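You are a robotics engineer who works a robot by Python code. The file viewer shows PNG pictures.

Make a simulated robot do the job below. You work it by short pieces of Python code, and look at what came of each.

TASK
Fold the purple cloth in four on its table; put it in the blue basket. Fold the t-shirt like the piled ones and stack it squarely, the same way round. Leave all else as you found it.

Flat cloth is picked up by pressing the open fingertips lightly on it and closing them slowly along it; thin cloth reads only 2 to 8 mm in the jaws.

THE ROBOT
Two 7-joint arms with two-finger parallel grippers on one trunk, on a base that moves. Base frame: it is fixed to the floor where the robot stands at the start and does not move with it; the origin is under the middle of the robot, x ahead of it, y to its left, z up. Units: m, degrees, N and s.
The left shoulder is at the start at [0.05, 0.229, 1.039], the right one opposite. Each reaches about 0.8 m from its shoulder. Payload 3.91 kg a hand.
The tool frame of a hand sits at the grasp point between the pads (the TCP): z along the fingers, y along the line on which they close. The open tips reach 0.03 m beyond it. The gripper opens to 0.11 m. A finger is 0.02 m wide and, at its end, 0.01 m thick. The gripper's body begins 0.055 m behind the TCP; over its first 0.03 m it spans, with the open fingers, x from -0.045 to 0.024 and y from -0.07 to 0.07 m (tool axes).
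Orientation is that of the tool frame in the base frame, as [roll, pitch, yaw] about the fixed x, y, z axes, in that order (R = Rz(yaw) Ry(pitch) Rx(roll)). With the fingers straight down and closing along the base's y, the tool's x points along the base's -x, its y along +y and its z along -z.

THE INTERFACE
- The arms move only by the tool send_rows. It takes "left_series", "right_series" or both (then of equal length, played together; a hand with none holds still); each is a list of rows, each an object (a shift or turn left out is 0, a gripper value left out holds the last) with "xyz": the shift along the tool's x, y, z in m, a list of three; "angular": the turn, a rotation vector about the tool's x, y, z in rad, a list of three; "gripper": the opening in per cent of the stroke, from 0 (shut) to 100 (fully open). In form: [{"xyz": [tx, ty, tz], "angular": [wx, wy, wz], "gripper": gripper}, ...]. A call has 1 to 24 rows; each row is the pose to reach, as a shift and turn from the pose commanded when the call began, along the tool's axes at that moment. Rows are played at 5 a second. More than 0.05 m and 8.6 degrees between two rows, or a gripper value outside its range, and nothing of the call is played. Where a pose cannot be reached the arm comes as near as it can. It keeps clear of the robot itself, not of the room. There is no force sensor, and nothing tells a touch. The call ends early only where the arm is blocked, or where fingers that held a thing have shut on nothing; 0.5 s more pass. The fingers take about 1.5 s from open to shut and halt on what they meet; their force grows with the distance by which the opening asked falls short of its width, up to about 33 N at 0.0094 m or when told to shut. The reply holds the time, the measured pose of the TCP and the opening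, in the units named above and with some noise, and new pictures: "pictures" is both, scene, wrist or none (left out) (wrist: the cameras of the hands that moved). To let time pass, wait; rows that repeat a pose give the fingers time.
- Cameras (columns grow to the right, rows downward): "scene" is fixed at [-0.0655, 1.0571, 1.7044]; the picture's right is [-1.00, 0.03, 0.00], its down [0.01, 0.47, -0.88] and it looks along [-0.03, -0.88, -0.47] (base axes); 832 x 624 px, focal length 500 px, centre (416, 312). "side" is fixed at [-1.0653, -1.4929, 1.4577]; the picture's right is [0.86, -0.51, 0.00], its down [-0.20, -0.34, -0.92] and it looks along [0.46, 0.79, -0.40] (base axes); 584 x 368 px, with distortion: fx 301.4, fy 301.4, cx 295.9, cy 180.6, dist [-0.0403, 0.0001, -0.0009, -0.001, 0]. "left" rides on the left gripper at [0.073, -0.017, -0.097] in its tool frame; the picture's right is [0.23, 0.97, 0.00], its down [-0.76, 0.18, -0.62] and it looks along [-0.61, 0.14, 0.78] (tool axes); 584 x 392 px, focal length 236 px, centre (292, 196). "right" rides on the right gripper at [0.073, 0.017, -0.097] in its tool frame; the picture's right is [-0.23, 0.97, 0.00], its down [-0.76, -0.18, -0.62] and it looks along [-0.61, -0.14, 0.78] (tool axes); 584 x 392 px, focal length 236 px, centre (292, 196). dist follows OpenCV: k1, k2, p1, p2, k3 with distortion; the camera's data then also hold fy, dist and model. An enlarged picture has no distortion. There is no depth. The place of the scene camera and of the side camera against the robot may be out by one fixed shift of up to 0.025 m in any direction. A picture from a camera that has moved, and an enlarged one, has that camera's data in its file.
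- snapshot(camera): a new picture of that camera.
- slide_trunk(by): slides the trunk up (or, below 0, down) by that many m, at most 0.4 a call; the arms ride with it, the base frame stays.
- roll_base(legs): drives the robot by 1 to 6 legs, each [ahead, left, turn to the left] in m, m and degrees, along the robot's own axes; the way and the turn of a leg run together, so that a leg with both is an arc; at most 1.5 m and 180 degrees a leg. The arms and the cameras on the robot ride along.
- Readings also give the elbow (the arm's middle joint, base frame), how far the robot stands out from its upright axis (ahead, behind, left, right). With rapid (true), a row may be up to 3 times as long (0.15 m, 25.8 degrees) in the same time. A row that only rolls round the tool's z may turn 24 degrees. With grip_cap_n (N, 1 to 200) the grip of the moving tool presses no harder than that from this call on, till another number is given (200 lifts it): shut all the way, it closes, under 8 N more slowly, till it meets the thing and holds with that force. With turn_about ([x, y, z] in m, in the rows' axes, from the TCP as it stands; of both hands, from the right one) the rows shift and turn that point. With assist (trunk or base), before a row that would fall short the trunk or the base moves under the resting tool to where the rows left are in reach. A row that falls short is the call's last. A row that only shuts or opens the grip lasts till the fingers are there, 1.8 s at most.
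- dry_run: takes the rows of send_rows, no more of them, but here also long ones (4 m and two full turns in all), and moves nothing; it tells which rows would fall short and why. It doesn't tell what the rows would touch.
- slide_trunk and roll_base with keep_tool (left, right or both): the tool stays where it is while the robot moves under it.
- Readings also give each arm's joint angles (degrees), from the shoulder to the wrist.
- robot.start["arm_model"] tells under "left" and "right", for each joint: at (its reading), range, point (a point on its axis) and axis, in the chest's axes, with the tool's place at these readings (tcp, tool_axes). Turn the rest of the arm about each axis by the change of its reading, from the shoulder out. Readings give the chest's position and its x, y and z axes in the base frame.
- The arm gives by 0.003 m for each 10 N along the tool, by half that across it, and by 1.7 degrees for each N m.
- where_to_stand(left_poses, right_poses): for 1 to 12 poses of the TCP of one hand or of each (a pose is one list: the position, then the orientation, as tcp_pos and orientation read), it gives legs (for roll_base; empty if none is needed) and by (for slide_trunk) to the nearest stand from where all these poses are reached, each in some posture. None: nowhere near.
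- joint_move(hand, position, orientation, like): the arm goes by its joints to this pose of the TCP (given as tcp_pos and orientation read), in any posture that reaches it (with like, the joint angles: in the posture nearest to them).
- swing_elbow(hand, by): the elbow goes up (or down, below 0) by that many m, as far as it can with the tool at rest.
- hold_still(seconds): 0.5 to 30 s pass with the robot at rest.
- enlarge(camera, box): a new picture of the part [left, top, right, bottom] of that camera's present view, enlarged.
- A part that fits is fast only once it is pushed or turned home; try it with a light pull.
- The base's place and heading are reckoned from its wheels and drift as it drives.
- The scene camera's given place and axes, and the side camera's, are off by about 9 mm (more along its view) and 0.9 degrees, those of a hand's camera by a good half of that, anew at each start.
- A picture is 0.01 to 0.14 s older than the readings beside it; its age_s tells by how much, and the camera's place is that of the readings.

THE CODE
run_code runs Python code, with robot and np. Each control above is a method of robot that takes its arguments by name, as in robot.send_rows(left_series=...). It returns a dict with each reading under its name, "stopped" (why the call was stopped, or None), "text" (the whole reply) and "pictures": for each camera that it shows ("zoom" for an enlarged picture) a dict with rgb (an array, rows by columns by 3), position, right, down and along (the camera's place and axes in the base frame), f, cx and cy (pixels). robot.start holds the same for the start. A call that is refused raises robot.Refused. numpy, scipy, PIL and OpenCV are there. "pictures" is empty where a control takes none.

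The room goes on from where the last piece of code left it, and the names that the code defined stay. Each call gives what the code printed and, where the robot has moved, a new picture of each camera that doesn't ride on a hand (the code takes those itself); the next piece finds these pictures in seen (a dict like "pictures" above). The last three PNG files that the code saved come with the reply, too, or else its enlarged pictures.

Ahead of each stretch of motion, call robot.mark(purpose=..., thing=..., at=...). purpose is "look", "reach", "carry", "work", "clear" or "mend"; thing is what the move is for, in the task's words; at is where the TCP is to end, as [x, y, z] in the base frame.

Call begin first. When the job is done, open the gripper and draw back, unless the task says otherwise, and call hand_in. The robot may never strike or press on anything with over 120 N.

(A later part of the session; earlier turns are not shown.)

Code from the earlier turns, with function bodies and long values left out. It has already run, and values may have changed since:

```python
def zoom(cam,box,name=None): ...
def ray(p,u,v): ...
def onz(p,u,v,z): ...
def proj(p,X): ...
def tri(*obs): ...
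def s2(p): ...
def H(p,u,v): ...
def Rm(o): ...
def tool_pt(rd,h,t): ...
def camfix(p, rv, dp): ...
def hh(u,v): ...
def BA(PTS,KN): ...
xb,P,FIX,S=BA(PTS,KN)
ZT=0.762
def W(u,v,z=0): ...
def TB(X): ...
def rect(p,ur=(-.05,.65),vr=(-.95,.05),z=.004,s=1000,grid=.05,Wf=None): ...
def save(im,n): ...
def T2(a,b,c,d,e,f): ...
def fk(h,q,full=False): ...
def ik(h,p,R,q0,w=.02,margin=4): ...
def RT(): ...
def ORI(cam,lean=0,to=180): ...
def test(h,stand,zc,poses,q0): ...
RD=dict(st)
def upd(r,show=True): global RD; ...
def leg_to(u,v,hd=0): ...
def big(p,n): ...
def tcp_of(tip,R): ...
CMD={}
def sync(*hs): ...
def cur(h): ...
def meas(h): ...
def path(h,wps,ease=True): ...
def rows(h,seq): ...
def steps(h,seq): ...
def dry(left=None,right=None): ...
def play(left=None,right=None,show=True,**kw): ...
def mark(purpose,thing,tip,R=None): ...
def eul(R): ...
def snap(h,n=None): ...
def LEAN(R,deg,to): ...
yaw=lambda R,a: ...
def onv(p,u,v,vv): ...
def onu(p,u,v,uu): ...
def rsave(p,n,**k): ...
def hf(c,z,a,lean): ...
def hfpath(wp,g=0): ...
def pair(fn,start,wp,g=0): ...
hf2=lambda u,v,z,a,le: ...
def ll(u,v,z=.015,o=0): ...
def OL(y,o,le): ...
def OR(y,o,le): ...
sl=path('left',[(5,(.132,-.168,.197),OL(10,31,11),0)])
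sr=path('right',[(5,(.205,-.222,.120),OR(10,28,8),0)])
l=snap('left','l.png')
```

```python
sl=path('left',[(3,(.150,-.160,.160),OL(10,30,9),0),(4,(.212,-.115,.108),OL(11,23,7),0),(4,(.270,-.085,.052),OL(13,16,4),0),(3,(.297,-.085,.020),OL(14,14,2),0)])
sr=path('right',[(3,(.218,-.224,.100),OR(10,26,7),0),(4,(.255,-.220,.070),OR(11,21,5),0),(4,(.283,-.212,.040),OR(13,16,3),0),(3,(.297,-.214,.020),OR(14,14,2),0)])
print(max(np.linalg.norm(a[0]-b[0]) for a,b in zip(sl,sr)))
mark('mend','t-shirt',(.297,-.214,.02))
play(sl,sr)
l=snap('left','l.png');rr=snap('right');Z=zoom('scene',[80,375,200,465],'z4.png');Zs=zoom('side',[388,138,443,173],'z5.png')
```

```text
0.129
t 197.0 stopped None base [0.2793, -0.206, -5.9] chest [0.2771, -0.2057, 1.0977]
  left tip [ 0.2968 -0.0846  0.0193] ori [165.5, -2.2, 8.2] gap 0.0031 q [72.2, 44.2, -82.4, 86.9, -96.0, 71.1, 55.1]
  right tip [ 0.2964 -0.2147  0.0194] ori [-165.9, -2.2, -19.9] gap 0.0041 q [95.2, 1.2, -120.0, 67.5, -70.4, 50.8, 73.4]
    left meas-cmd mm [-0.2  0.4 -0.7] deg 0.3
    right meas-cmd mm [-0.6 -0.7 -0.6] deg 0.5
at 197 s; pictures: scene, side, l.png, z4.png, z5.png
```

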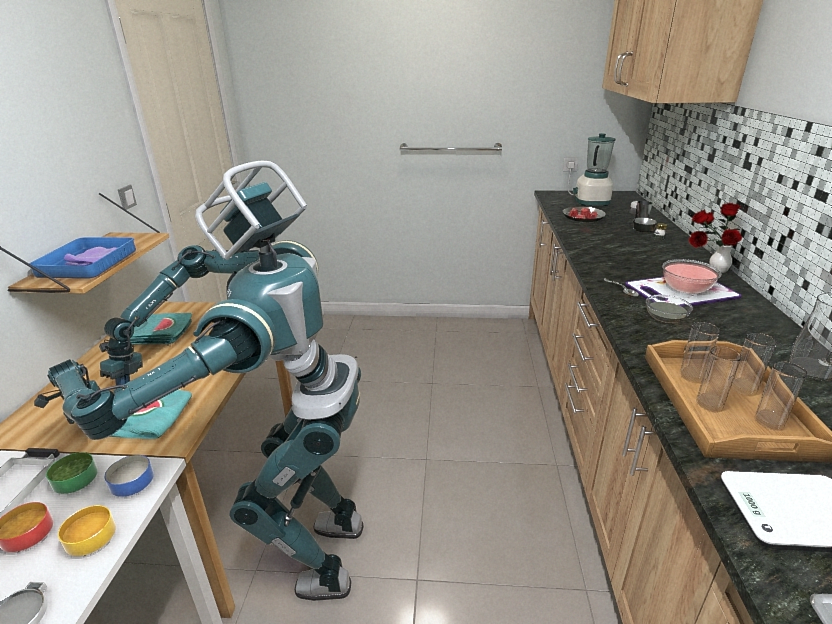

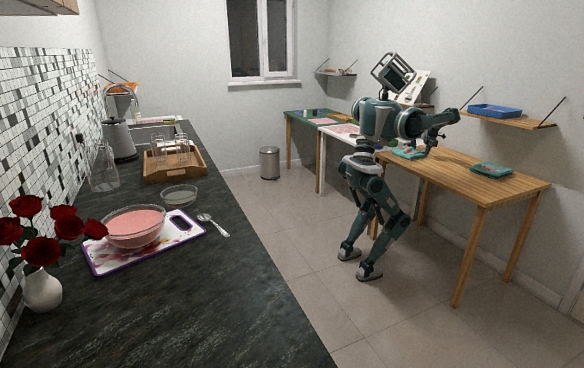

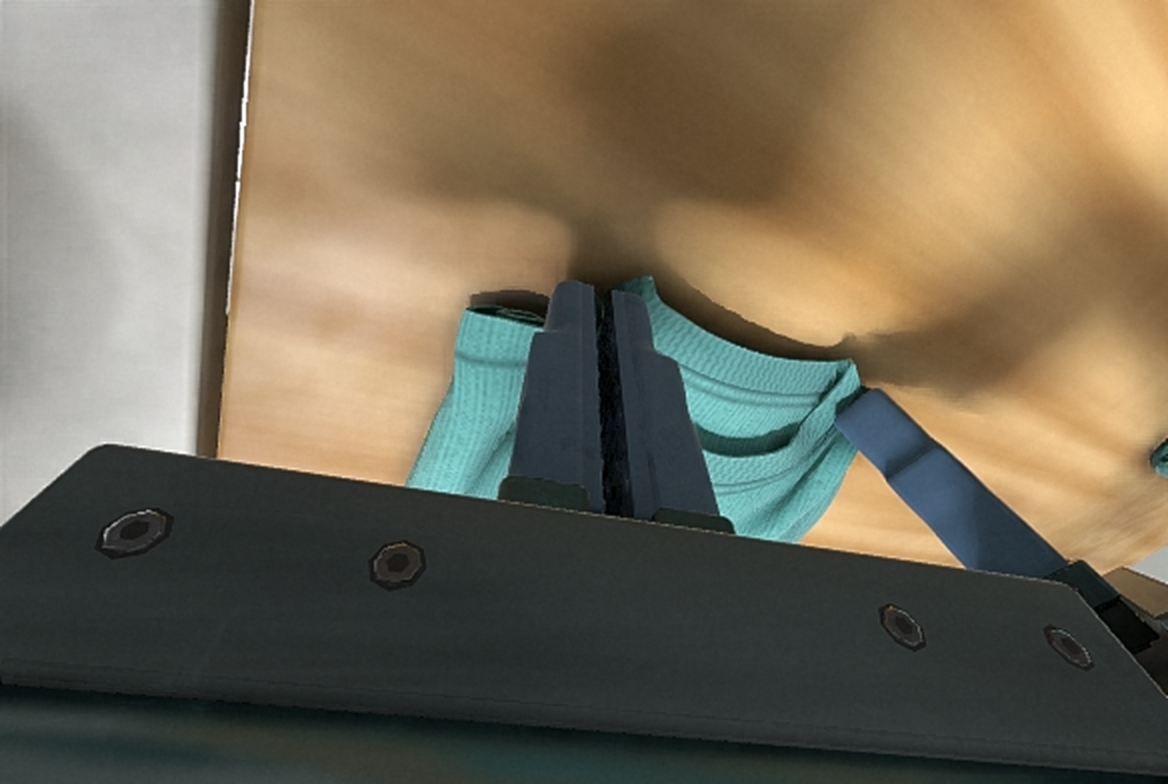

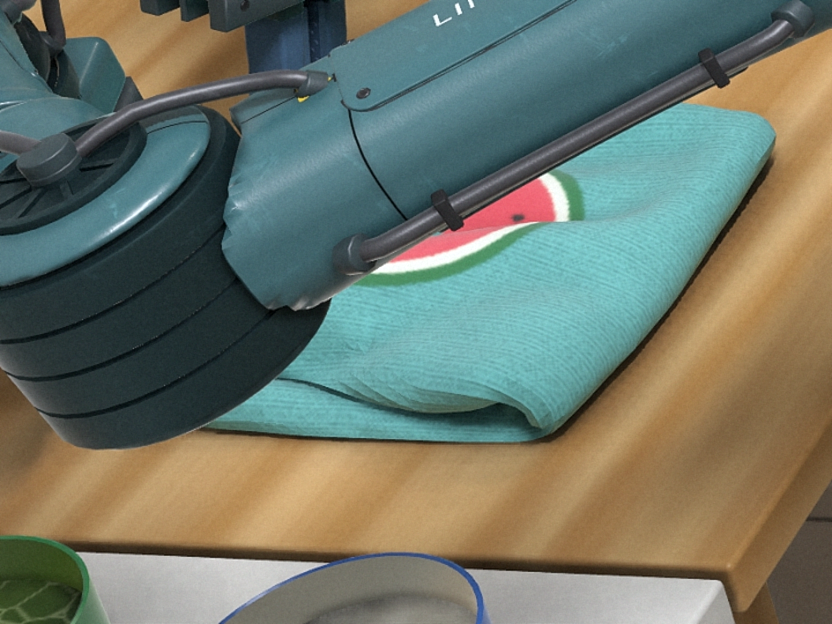

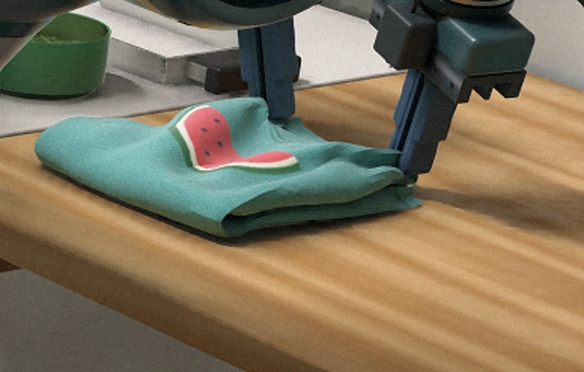

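```python
d=FIX('side',Zs);s=FIX('scene',Z)
for vv in(-.11,-.13,-.15):print(vv,[onv(d,u,v,vv) for u,v in((170,122),(200,103),(255,97))],[onv(s,u,v,vv) for u,v in((440,232),(530,222),(600,228))])
print(tri((s,372,275),(d,215,108)))
Zs2=zoom('side',[394,142,424,161],'z5.png')
```

```text
-0.11 [array([ 0.1764, -0.11  ,  0.0366]), array([ 0.2019, -0.11  ,  0.0473]), array([ 0.2536, -0.11  ,  0.0452])] [array([ 0.1621, -0.11  ,  0.0657]), array([ 0.1221, -0.11  ,  0.0726]), array([ 0.093 , -0.11  ,  0.0707])]
-0.13 [array([ 0.1562, -0.13  ,  0.045 ]), array([ 0.1814, -0.13  ,  0.0556]), array([ 0.2324, -0.13  ,  0.0535])] [array([ 0.1785, -0.13  ,  0.0489]), array([ 0.1377, -0.13  ,  0.0559]), array([ 0.1082, -0.13  ,  0.054 ])]
-0.15 [array([ 0.136 , -0.15  ,  0.0534]), array([ 0.1609, -0.15  ,  0.0638]), array([ 0.2112, -0.15  ,  0.0618])] [array([ 0.195 , -0.15  ,  0.0321]), array([ 0.1534, -0.15  ,  0.0392]), array([ 0.1233, -0.15  ,  0.0373])]
(array([ 0.731 , -0.0936,  0.803 ]), [0.005, 0.005])
at 197 s; pictures: z5.png
```

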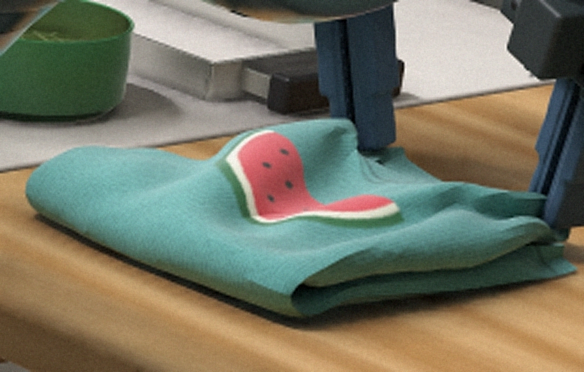

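```python
sl=path('left',[(3,(.297,-.081,.027),OL(14,14,2),.028),(3,(.292,-.076,.062),OL(9,13,1),.046),(4,(.265,-.072,.07),OL(0,11,0),.05)])
sr=path('right',[(3,(.297,-.218,.027),OR(14,14,2),.028),(3,(.292,-.223,.062),OR(9,13,1),.046),(4,(.265,-.228,.07),OR(0,11,0),.05)])
dry(sl,sr)
mark('clear','t-shirt',(.265,-.228,.07))
play(sl,sr)
l=snap('left');rr=snap('right')
save(np.hstack([rect(l,ur=(.12,.34),vr=(-.29,-.01),z=.012,s=2200,grid=.02),rect(rr,ur=(.12,.34),vr=(-.29,-.01),z=.012,s=2200,grid=.02)]),'c.png')
Z=zoom('scene',[80,375,200,465],'z4.png');Zs=zoom('side',[388,138,443,173],'z5.png')
sc=FIX('scene',robot.snapshot(camera='scene')['pictures']['scene']);print('knee',onv(sc,231,510,-.275+.15),onv(sc,231,510,-.275+.1))
```

```text
left 10 (np.float64(0.015), np.float64(2.3))
right 10 (np.float64(0.015), np.float64(2.3))
every row is in reach
t 199.7 stopped None base [0.2793, -0.206, -5.9] chest [0.277, -0.2058, 1.097]
  left tip [ 0.2655 -0.0713  0.0692] ori [169.0, 0.0, -5.8] gap 0.0495 q [78.6, 47.4, -82.8, 92.3, -89.9, 81.3, 44.1]
  right tip [ 0.2651 -0.229   0.0688] ori [-169.3, -0.2, -5.8] gap 0.049 q [100.6, 5.1, -115.6, 74.6, -67.0, 60.1, 61.2]
    left meas-cmd mm [ 0.5  0.7 -0.8] deg 0.2
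    right meas-cmd mm [ 0.1 -1.  -1.2] deg 0.4
knee [-0.0039 -0.125  -0.3501] [ 0.0289 -0.175  -0.4109]
at 200 s; pictures: scene, side, c.png, z4.png, z5.png
```

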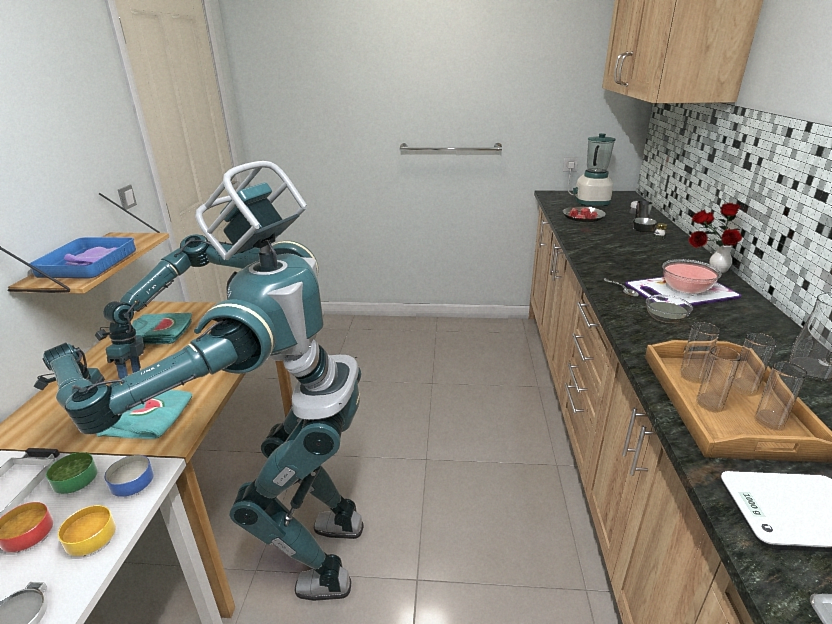

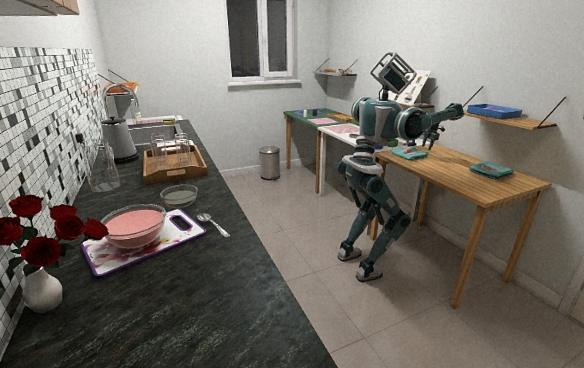

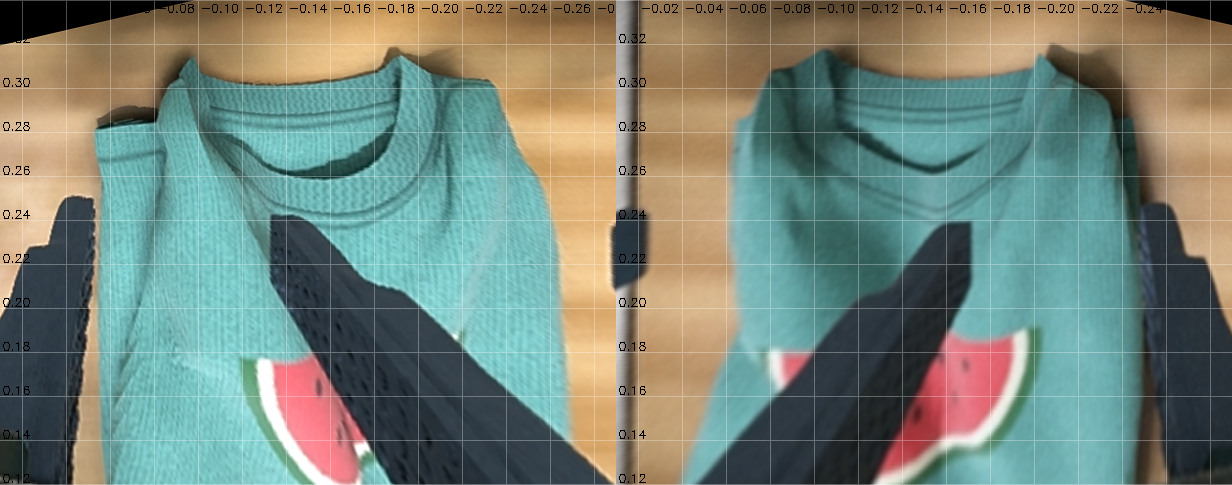

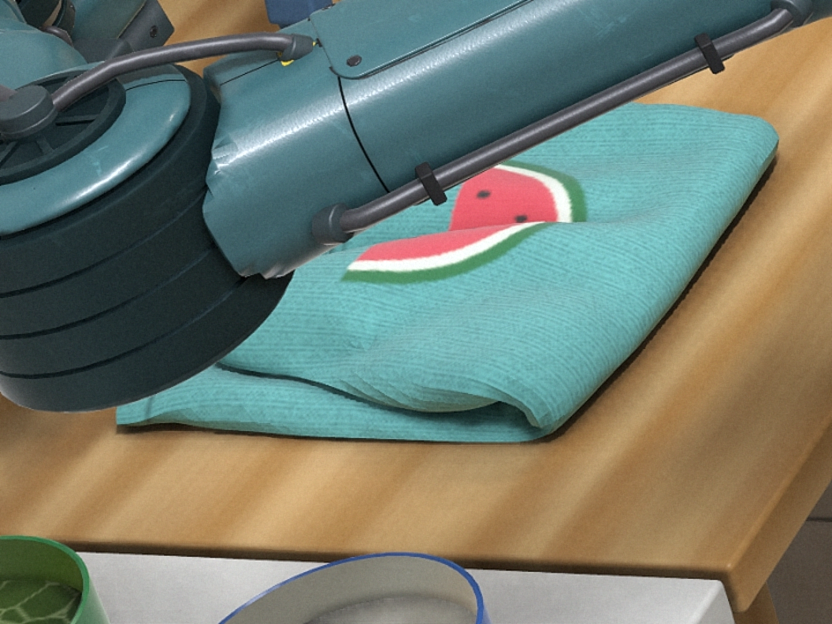

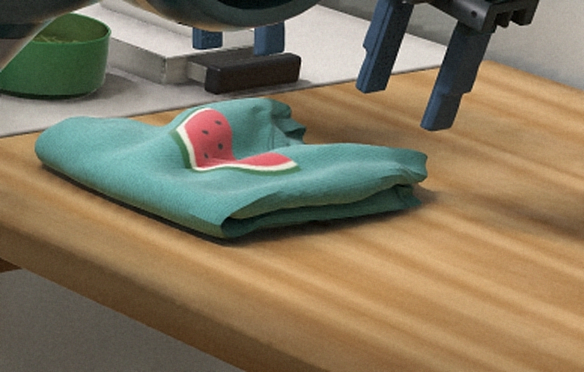

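```python
print(RD['right_elbow'])
mark('reach','t-shirt',(.262,-.223,.008))
r=upd(robot.swing_elbow(hand='right',by=-.10));print(r['right_elbow'])
HW2=.076
def cp(u,v,z,a,le,o=11):
    d=np.array([-np.sin(np.radians(a)),np.cos(np.radians(a))])*HW2
    return ((u+d[0],v+d[1],z),yaw(OL(0,o,le),a)),((u-d[0],v-d[1],z),yaw(OR(0,o,le),a))
ex=[cp(.262,-.147,.008,0,0),cp(.23,-.17,.12,0,15),cp(.22,-.25,.23,0,30),cp(.31,-.3,.21,7,42),cp(.40,-.29,.13,7,45),cp(.485,-.28,.05,7,42)]
dry([(*e[0],0) for e in ex],[(*e[1],0) for e in ex])
```

```text
[0.6061, -0.4809, 1.1459]
t 200.9 stopped None base [0.2793, -0.206, -5.9] chest [0.2771, -0.2059, 1.0984]
  left tip [ 0.2655 -0.0715  0.0694] ori [169.0, 0.0, -5.8] gap 0.0495 q [78.2, 47.4, -82.6, 92.2, -90.1, 81.3, 44.1]
  right tip [ 0.2647 -0.2288  0.069 ] ori [-169.4, -0.2, -6.0] gap 0.049 q [81.0, 8.8, -86.2, 74.6, -94.9, 80.2, 64.9]
[0.603, -0.4991, 1.0511]
left 6 (np.float64(0.135), np.float64(15.0))
right 6 (np.float64(0.135), np.float64(15.0))
every row is in reach
at 201 s; pictures: scene, side
```

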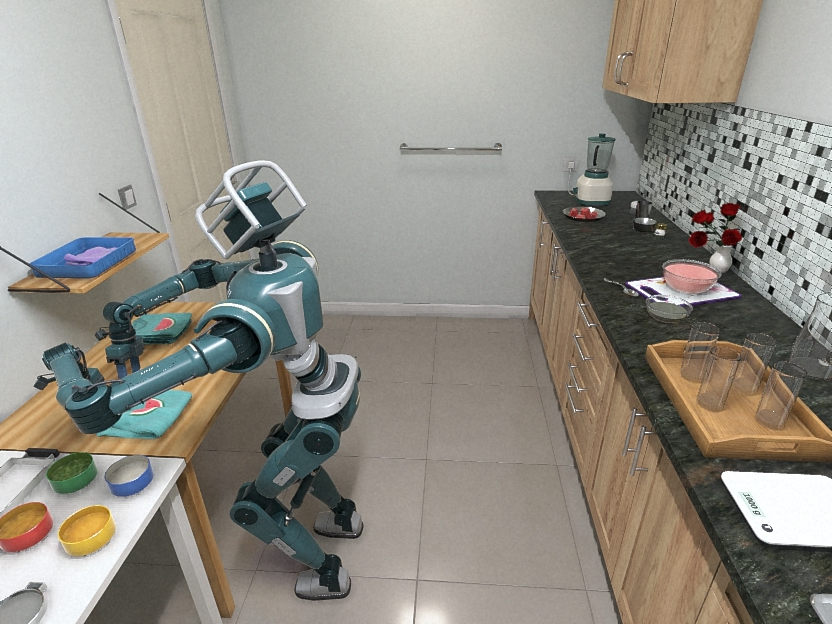

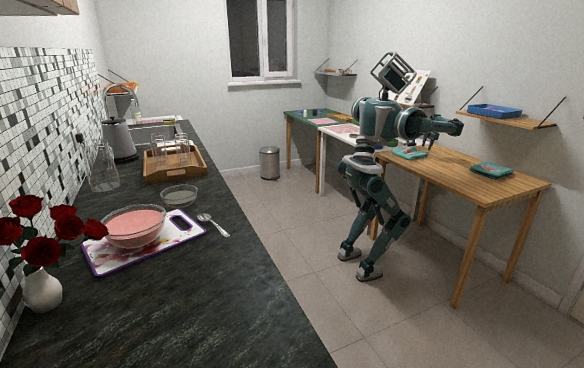

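```python
mark('reach','t-shirt',(.262,-.223,.008))
play(path('left',[(4,(.262,-.0775,.022),None,.061),(3,(.262,-.0775,.0095),None,.061)]),path('right',[(4,(.262,-.223,.020),None,.046),(3,(.262,-.223,.0075),None,.046)]))
a=zoom('left',[180,70,420,231],'l.png');b=zoom('right',[175,70,415,231],'r.png');Zs=zoom('side',[388,138,443,173],'z5.png')
```

```text
t 202.8 stopped None base [0.2793, -0.206, -5.9] chest [0.2768, -0.2059, 1.0984]
  left tip [ 0.263  -0.0775  0.0091] ori [169.1, -0.4, -5.8] gap 0.0614 q [72.3, 45.7, -84.8, 90.3, -94.7, 74.7, 43.6]
  right tip [ 0.2616 -0.2233  0.0069] ori [-169.5, -0.1, -5.9] gap 0.0461 q [75.6, 7.0, -89.8, 71.0, -98.5, 74.5, 63.5]
    left meas-cmd mm [ 1.   0.  -0.4] deg 0.4
    right meas-cmd mm [-0.4 -0.3 -0.6] deg 0.5
at 204 s; pictures: scene, side, l.png, r.png, z5.png
```

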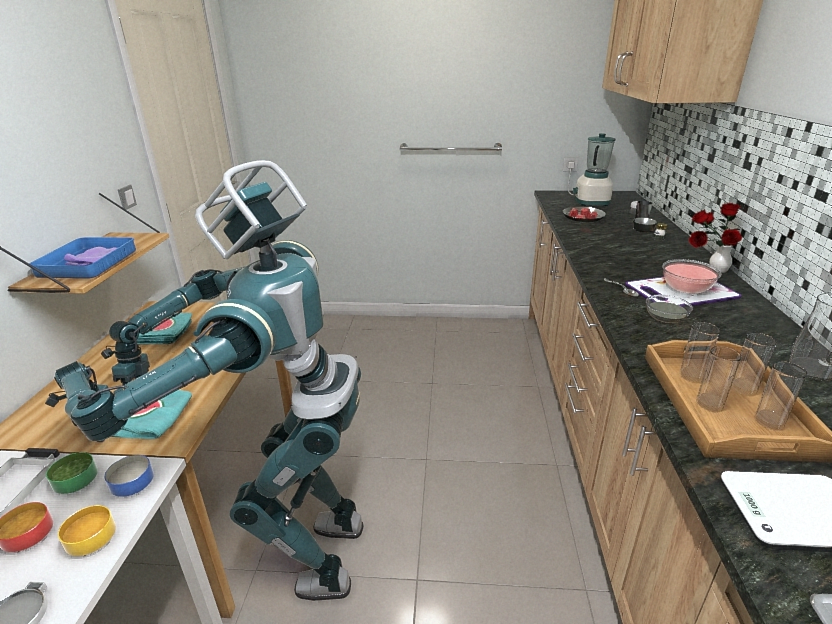

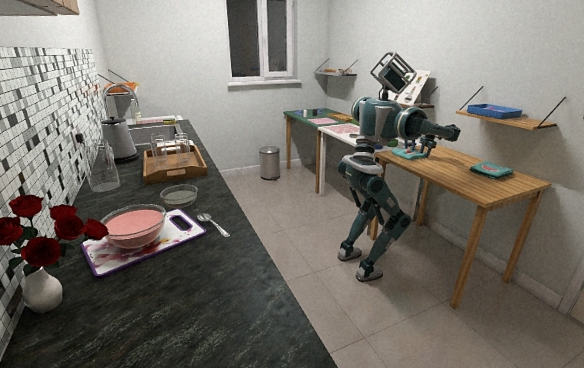

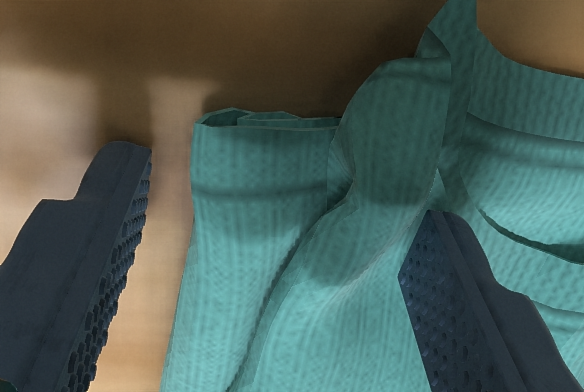

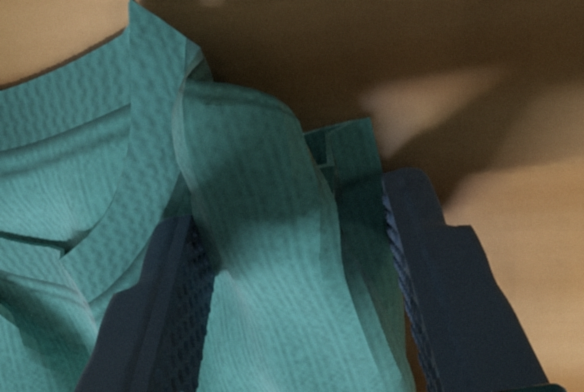

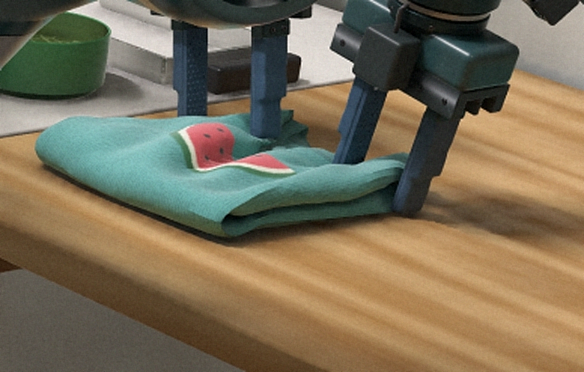

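```python
mark('work','t-shirt',(.262,-.222,.004))
play(path('left',[(2,(.262,-.0775,.0065),None,.048),(7,(.262,-.076,.004),None,0),(1,None,None,0)]),path('right',[(2,(.262,-.223,.0048),None,.037),(7,(.262,-.222,.003),None,0),(1,None,None,0)]))
a=zoom('left',[180,70,420,231],'l.png');b=zoom('right',[175,70,415,231],'r.png');Zs=zoom('side',[388,138,443,173],'z5.png')
```

```text
t 208.3 stopped None base [0.2793, -0.206, -5.9] chest [0.2759, -0.2059, 1.0984]
  left tip [ 0.2624 -0.0802  0.0086] ori [168.0, -0.4, -6.2] gap 0.0077 q [71.8, 45.8, -84.4, 90.0, -94.0, 74.0, 42.6]
  right tip [ 0.261  -0.2192  0.0067] ori [-168.5, -0.3, -6.0] gap 0.0076 q [75.2, 6.9, -89.5, 71.0, -98.6, 73.6, 63.6]
    left meas-cmd mm [ 0.4 -4.2  4.6] deg 1.1
    right meas-cmd mm [-1.   2.8  3.7] deg 0.6
at 210 s; pictures: scene, side, l.png, r.png, z5.png
```

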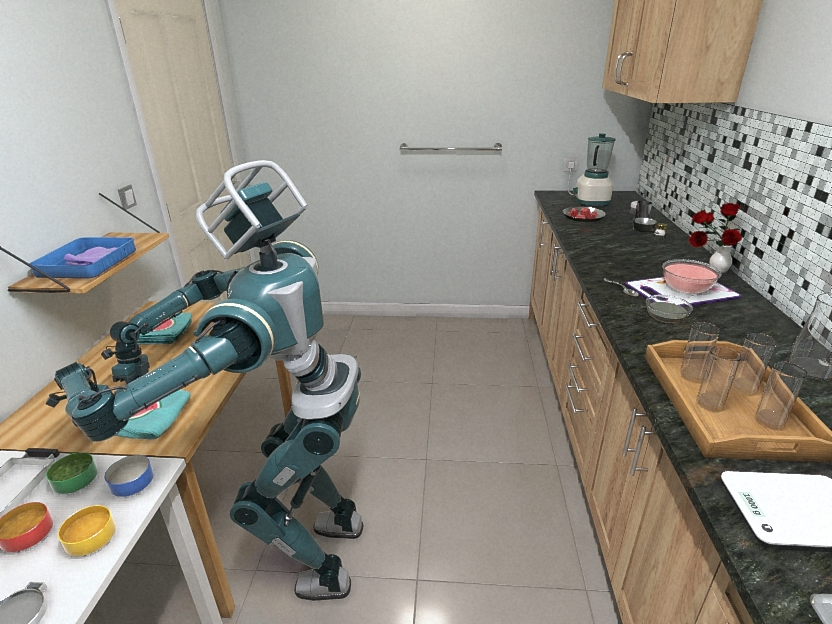

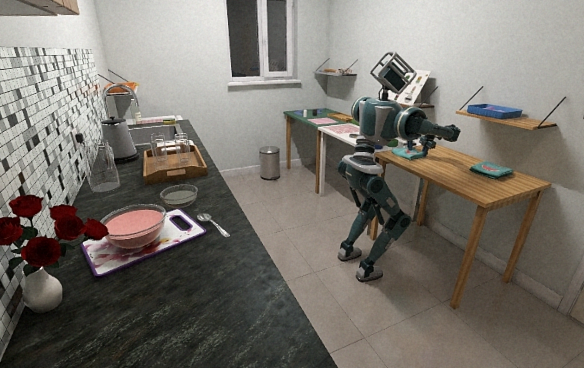

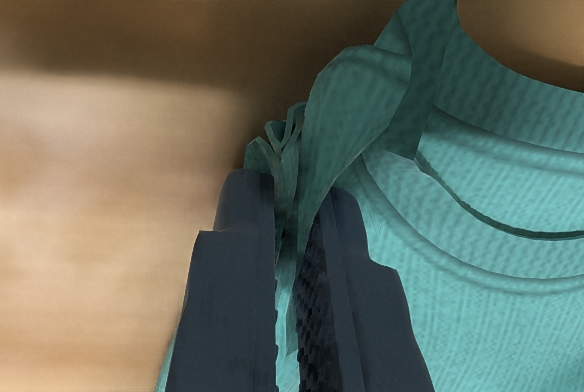

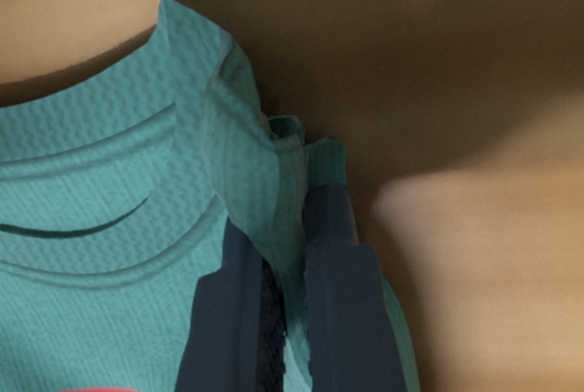

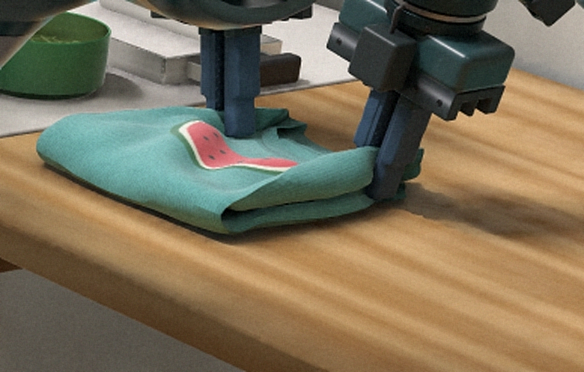

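```python
HW2=.069
sl,sr=pair(cp,(.262,-.1497,.007,0,0),[(3,.258,-.1497,.035,0,3),(4,.232,-.15,.105,0,13),(4,.195,-.155,.175,0,24),(5,.21,-.21,.222,3,32)])
dry(sl,sr)
mark('carry','t-shirt',(.21,-.28,.222),OR(0,11,32))
play(sl,sr)
l=snap('left','l.png');Z=zoom('scene',[80,320,220,440],'z4.png');Zs=zoom('side',[385,112,465,166],'z5.png')
```

```text
left 16 (np.float64(0.023), np.float64(3.0))
right 16 (np.float64(0.023), np.float64(3.0))
every row is in reach
t 215.9 stopped None base [0.2793, -0.206, -5.9] chest [0.2768, -0.2055, 1.097]
  left tip [ 0.2058 -0.1424  0.2201] ori [168.6, -32.1, -2.9] gap 0.0074 q [91.3, 51.4, -76.2, 131.6, -109.6, 84.8, 79.8]
  right tip [ 0.2131 -0.2775  0.2216] ori [-169.3, -32.2, -2.9] gap 0.0074 q [96.5, 25.9, -82.8, 119.0, -111.9, 84.6, 87.4]
    left meas-cmd mm [-0.6 -1.3 -1.9] deg 0.4
    right meas-cmd mm [-0.5  1.4 -0.4] deg 0.3
at 216 s; pictures: scene, side, l.png, z4.png, z5.png
```

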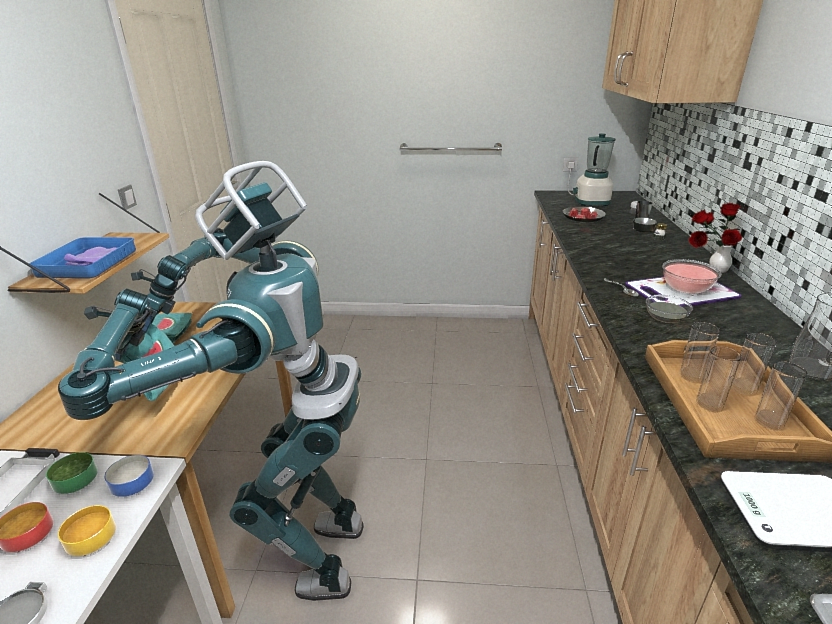

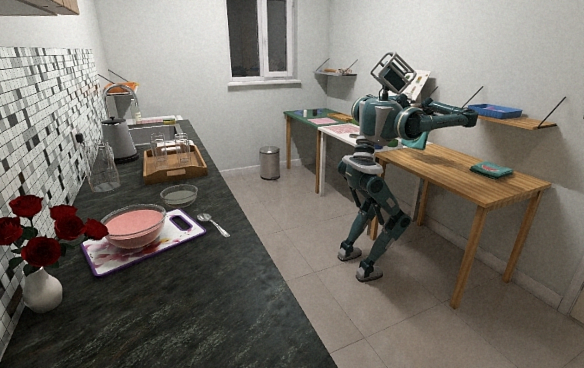

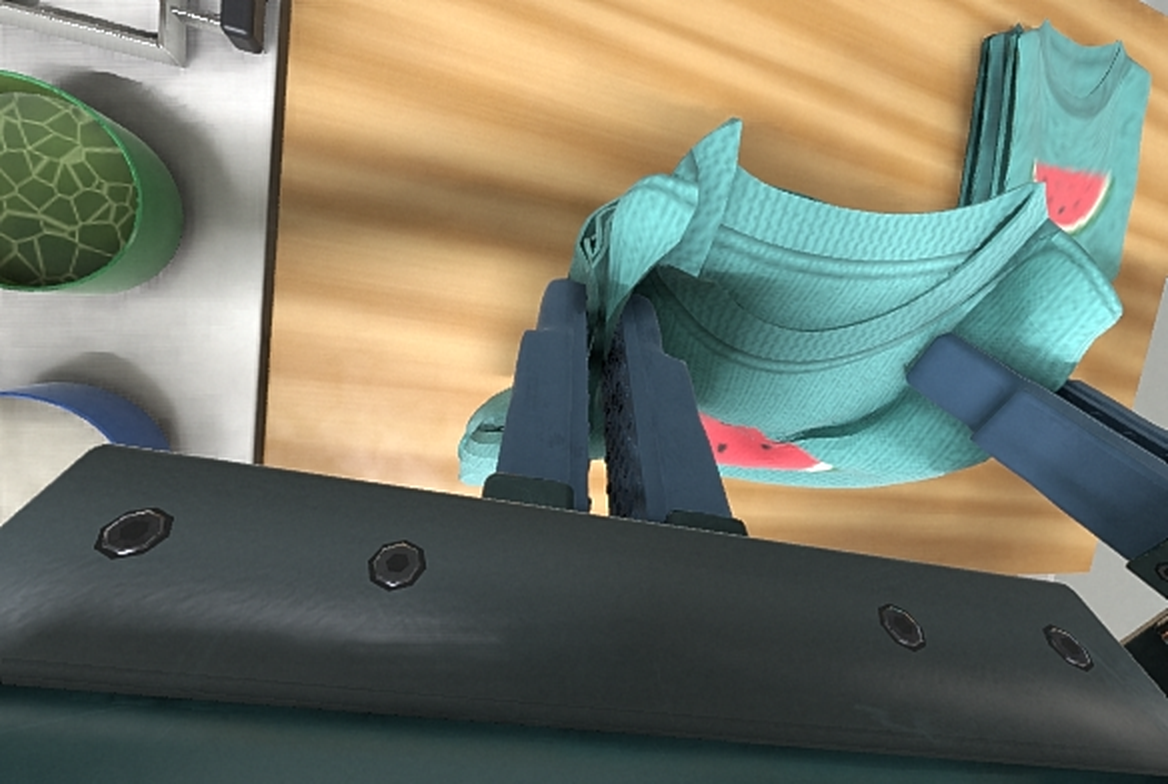

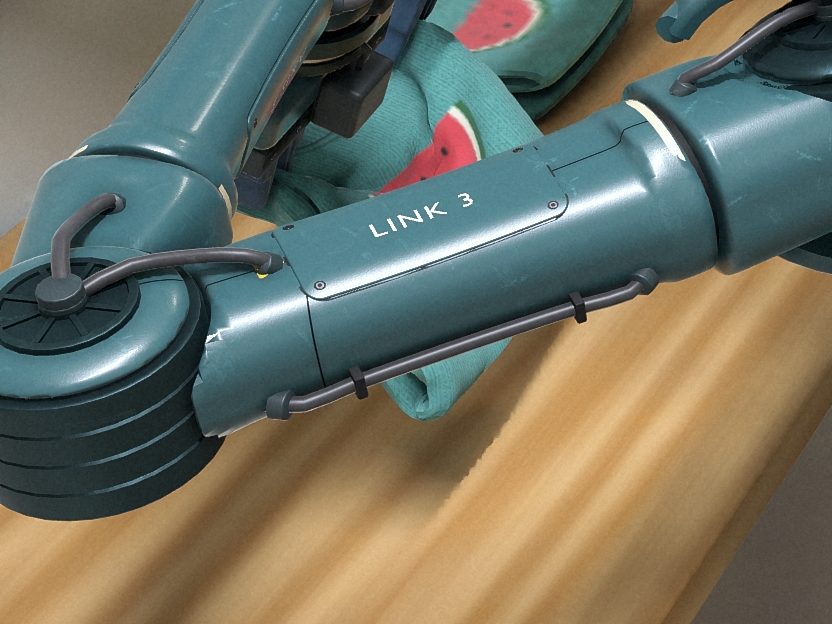

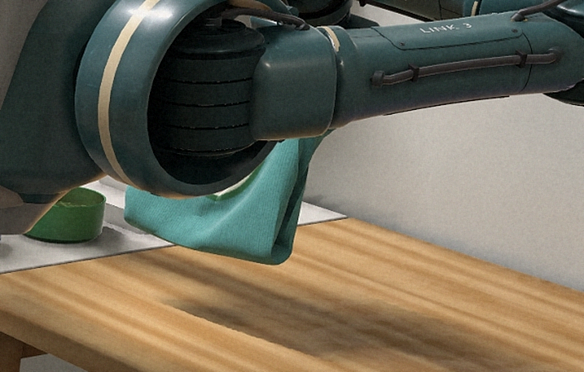

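```python
lg=leg_to(-.235,-.595);print(lg)
mark('carry','t-shirt',(.21,-.60,.222),OR(0,11,32))
before={h:(meas(h),cur(h)) for h in('left','right')};RDb=dict(RD);CMDb=dict(CMD)
r=upd(robot.roll_base(legs=[lg]))
# the commanded poses ride along with the base
def chest(rd): return np.array(rd['chest position']),np.array(rd['chest axes']).T
for h in('left','right'):
    pm0,Rm0=np.array(RDb[h+'_tcp_pos']),Rm(RDb[h+'_orientation']);pm1,Rm1=np.array(RD[h+'_tcp_pos']),Rm(RD[h+'_orientation'])
    D=Rm1@Rm0.T;CMD[h]=(pm1+D@(CMDb[h][0]-pm0),D@CMDb[h][1]);print(cur(h)[0])
l=snap('left','l.png');rr=snap('right','r.png')
save(np.hstack([rect(l,ur=(.28,.64),vr=(-.78,-.48),z=.034,s=2000,grid=.02),rect(rr,ur=(.28,.64),vr=(-.78,-.48),z=.034,s=2000,grid=.02)]),'c.png')
```

```text
[-0.0034202695451790725, -0.3192343143510394, -0.07436775071863089]
t 219.9 stopped None base [0.2384, -0.5217, -6.1] chest [0.2396, -0.521, 1.0971]
  left tip [ 0.2013 -0.4586  0.2203] ori [168.6, -32.1, -2.7] gap 0.0074 q [91.3, 51.4, -76.1, 131.6, -109.6, 84.8, 79.8]
  right tip [ 0.2087 -0.5942  0.2213] ori [-169.3, -32.2, -2.7] gap 0.0074 q [96.5, 26.0, -82.9, 119.0, -111.9, 84.6, 87.4]
[ 0.2019 -0.4573  0.2222]
[ 0.2092 -0.5956  0.2217]
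at 221 s; pictures: scene, side, l.png, r.png, c.png
```

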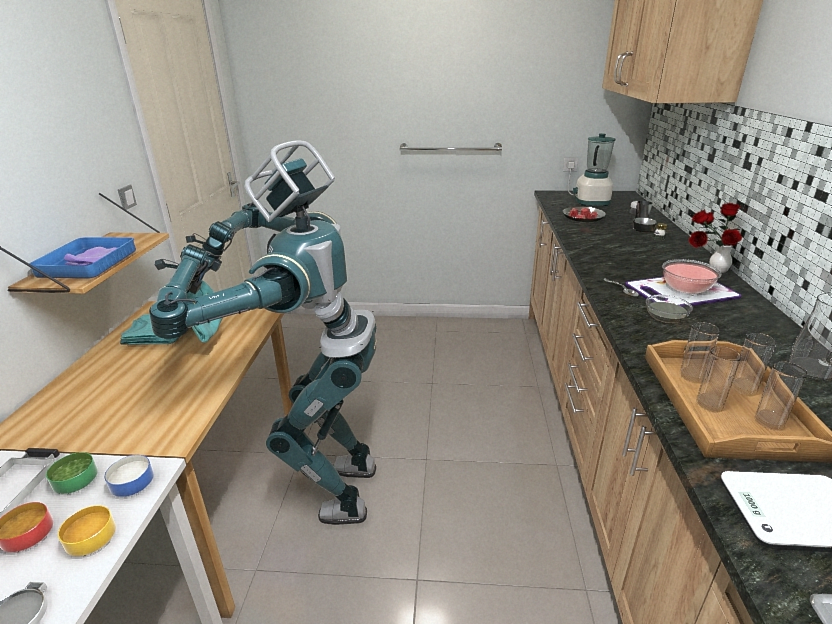

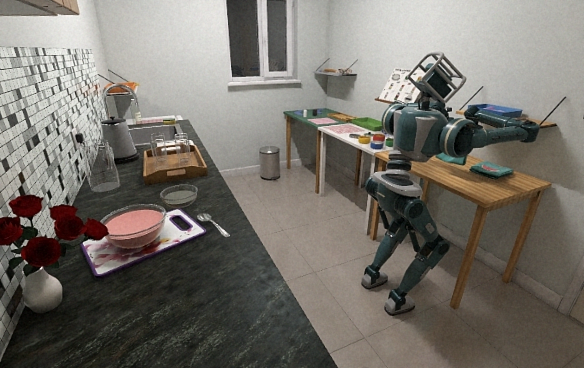

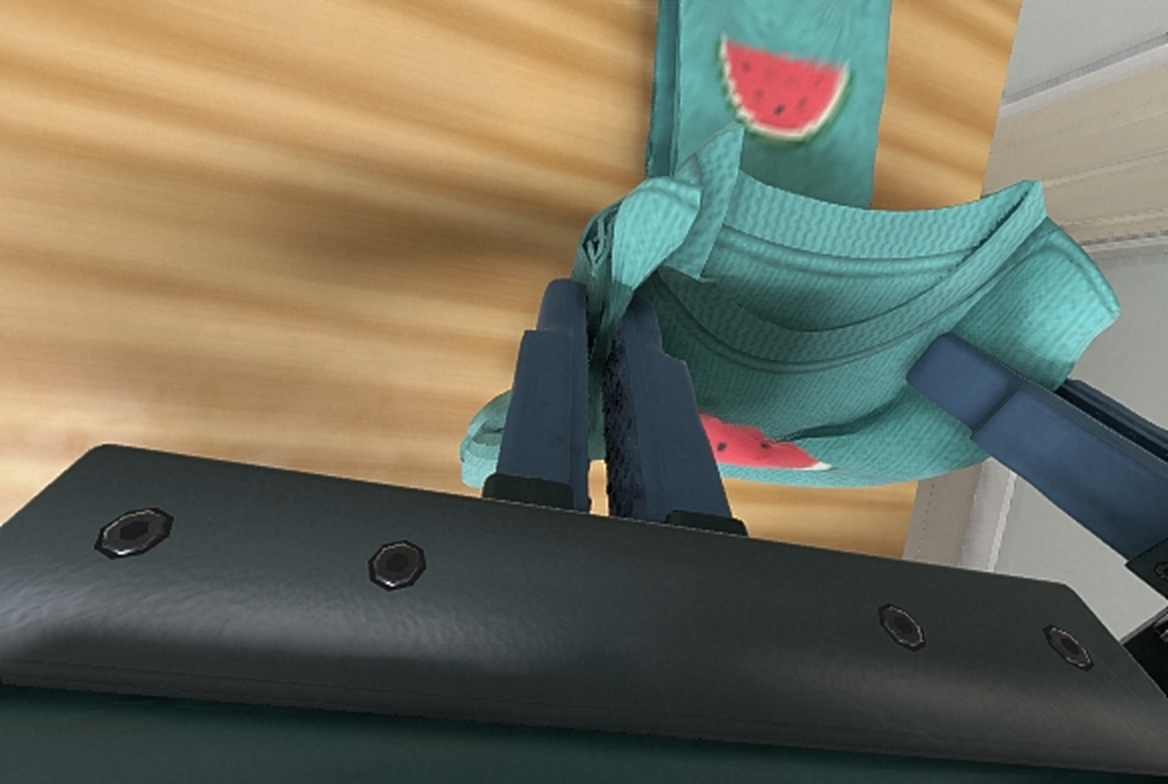

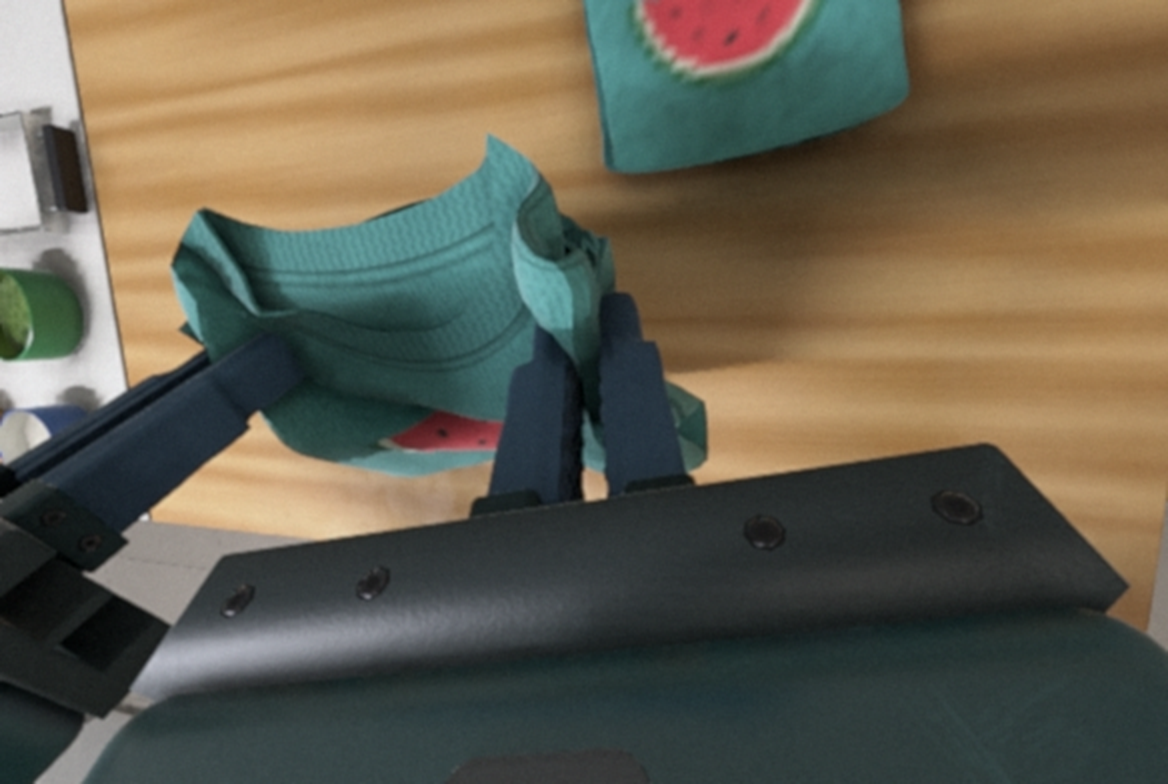

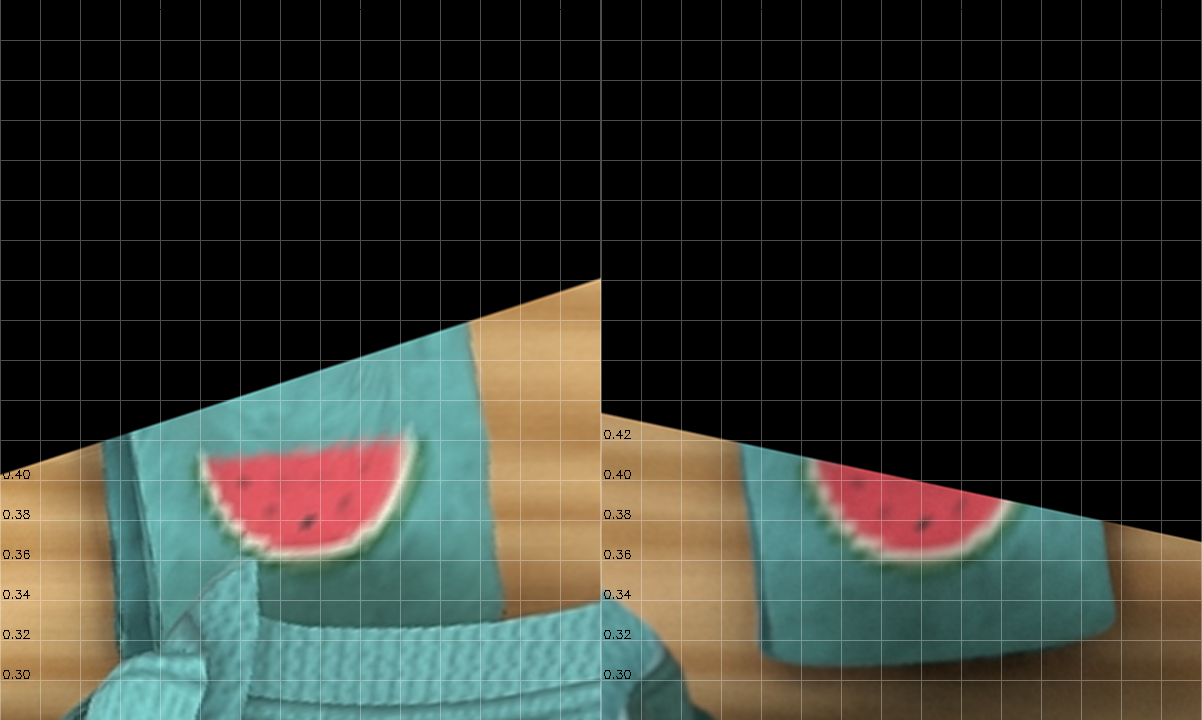

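```python
c0=(cur('left')[0]+cur('right')[0])/2;print(c0)
sl,sr=pair(cp,(c0[0],c0[1],c0[2],3,32),[(5,.262,-.615,.226,6,41),(5,.325,-.648,.212,7,50)])
ex=[cp(.35,-.646,.18,7,50),cp(.39,-.641,.135,7,50),cp(.43,-.636,.095,7,46),cp(.478,-.630,.054,7,38)]
dry(sl+[(*e[0],0) for e in ex],sr+[(*e[1],0) for e in ex])
mark('carry','t-shirt',(.333,-.716,.212),OR(0,11,50))
play(sl,sr)
l=snap('left','l.png');Z=zoom('scene',[110,260,240,357],'z4.png');Zs=zoom('side',[455,130,535,182],'z5.png');print(RD['left_elbow'],RD['right_elbow'])
```

```text
[ 0.2056 -0.5265  0.222 ]
left 14 (np.float64(0.064), np.float64(8.0))
right 14 (np.float64(0.064), np.float64(8.0))
every row is in reach
t 223.3 stopped None base [0.2383, -0.5219, -6.1] chest [0.2395, -0.5209, 1.0968]
  left tip [ 0.3156 -0.5818  0.2108] ori [168.4, -50.1, 1.2] gap 0.0072 q [89.9, 23.1, -87.2, 109.0, -139.4, 82.4, 90.0]
  right tip [ 0.3324 -0.7149  0.2123] ori [-169.3, -50.0, 1.2] gap 0.0074 q [88.4, 48.4, -84.9, 114.2, -128.6, 59.6, 63.3]
    left meas-cmd mm [-1.  -2.3 -1.2] deg 0.5
    right meas-cmd mm [-1.   1.6  0.3] deg 0.2
[0.616, -0.227, 1.097] [0.4621, -0.994, 1.0919]
at 225 s; pictures: scene, side, l.png, z4.png, z5.png
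```

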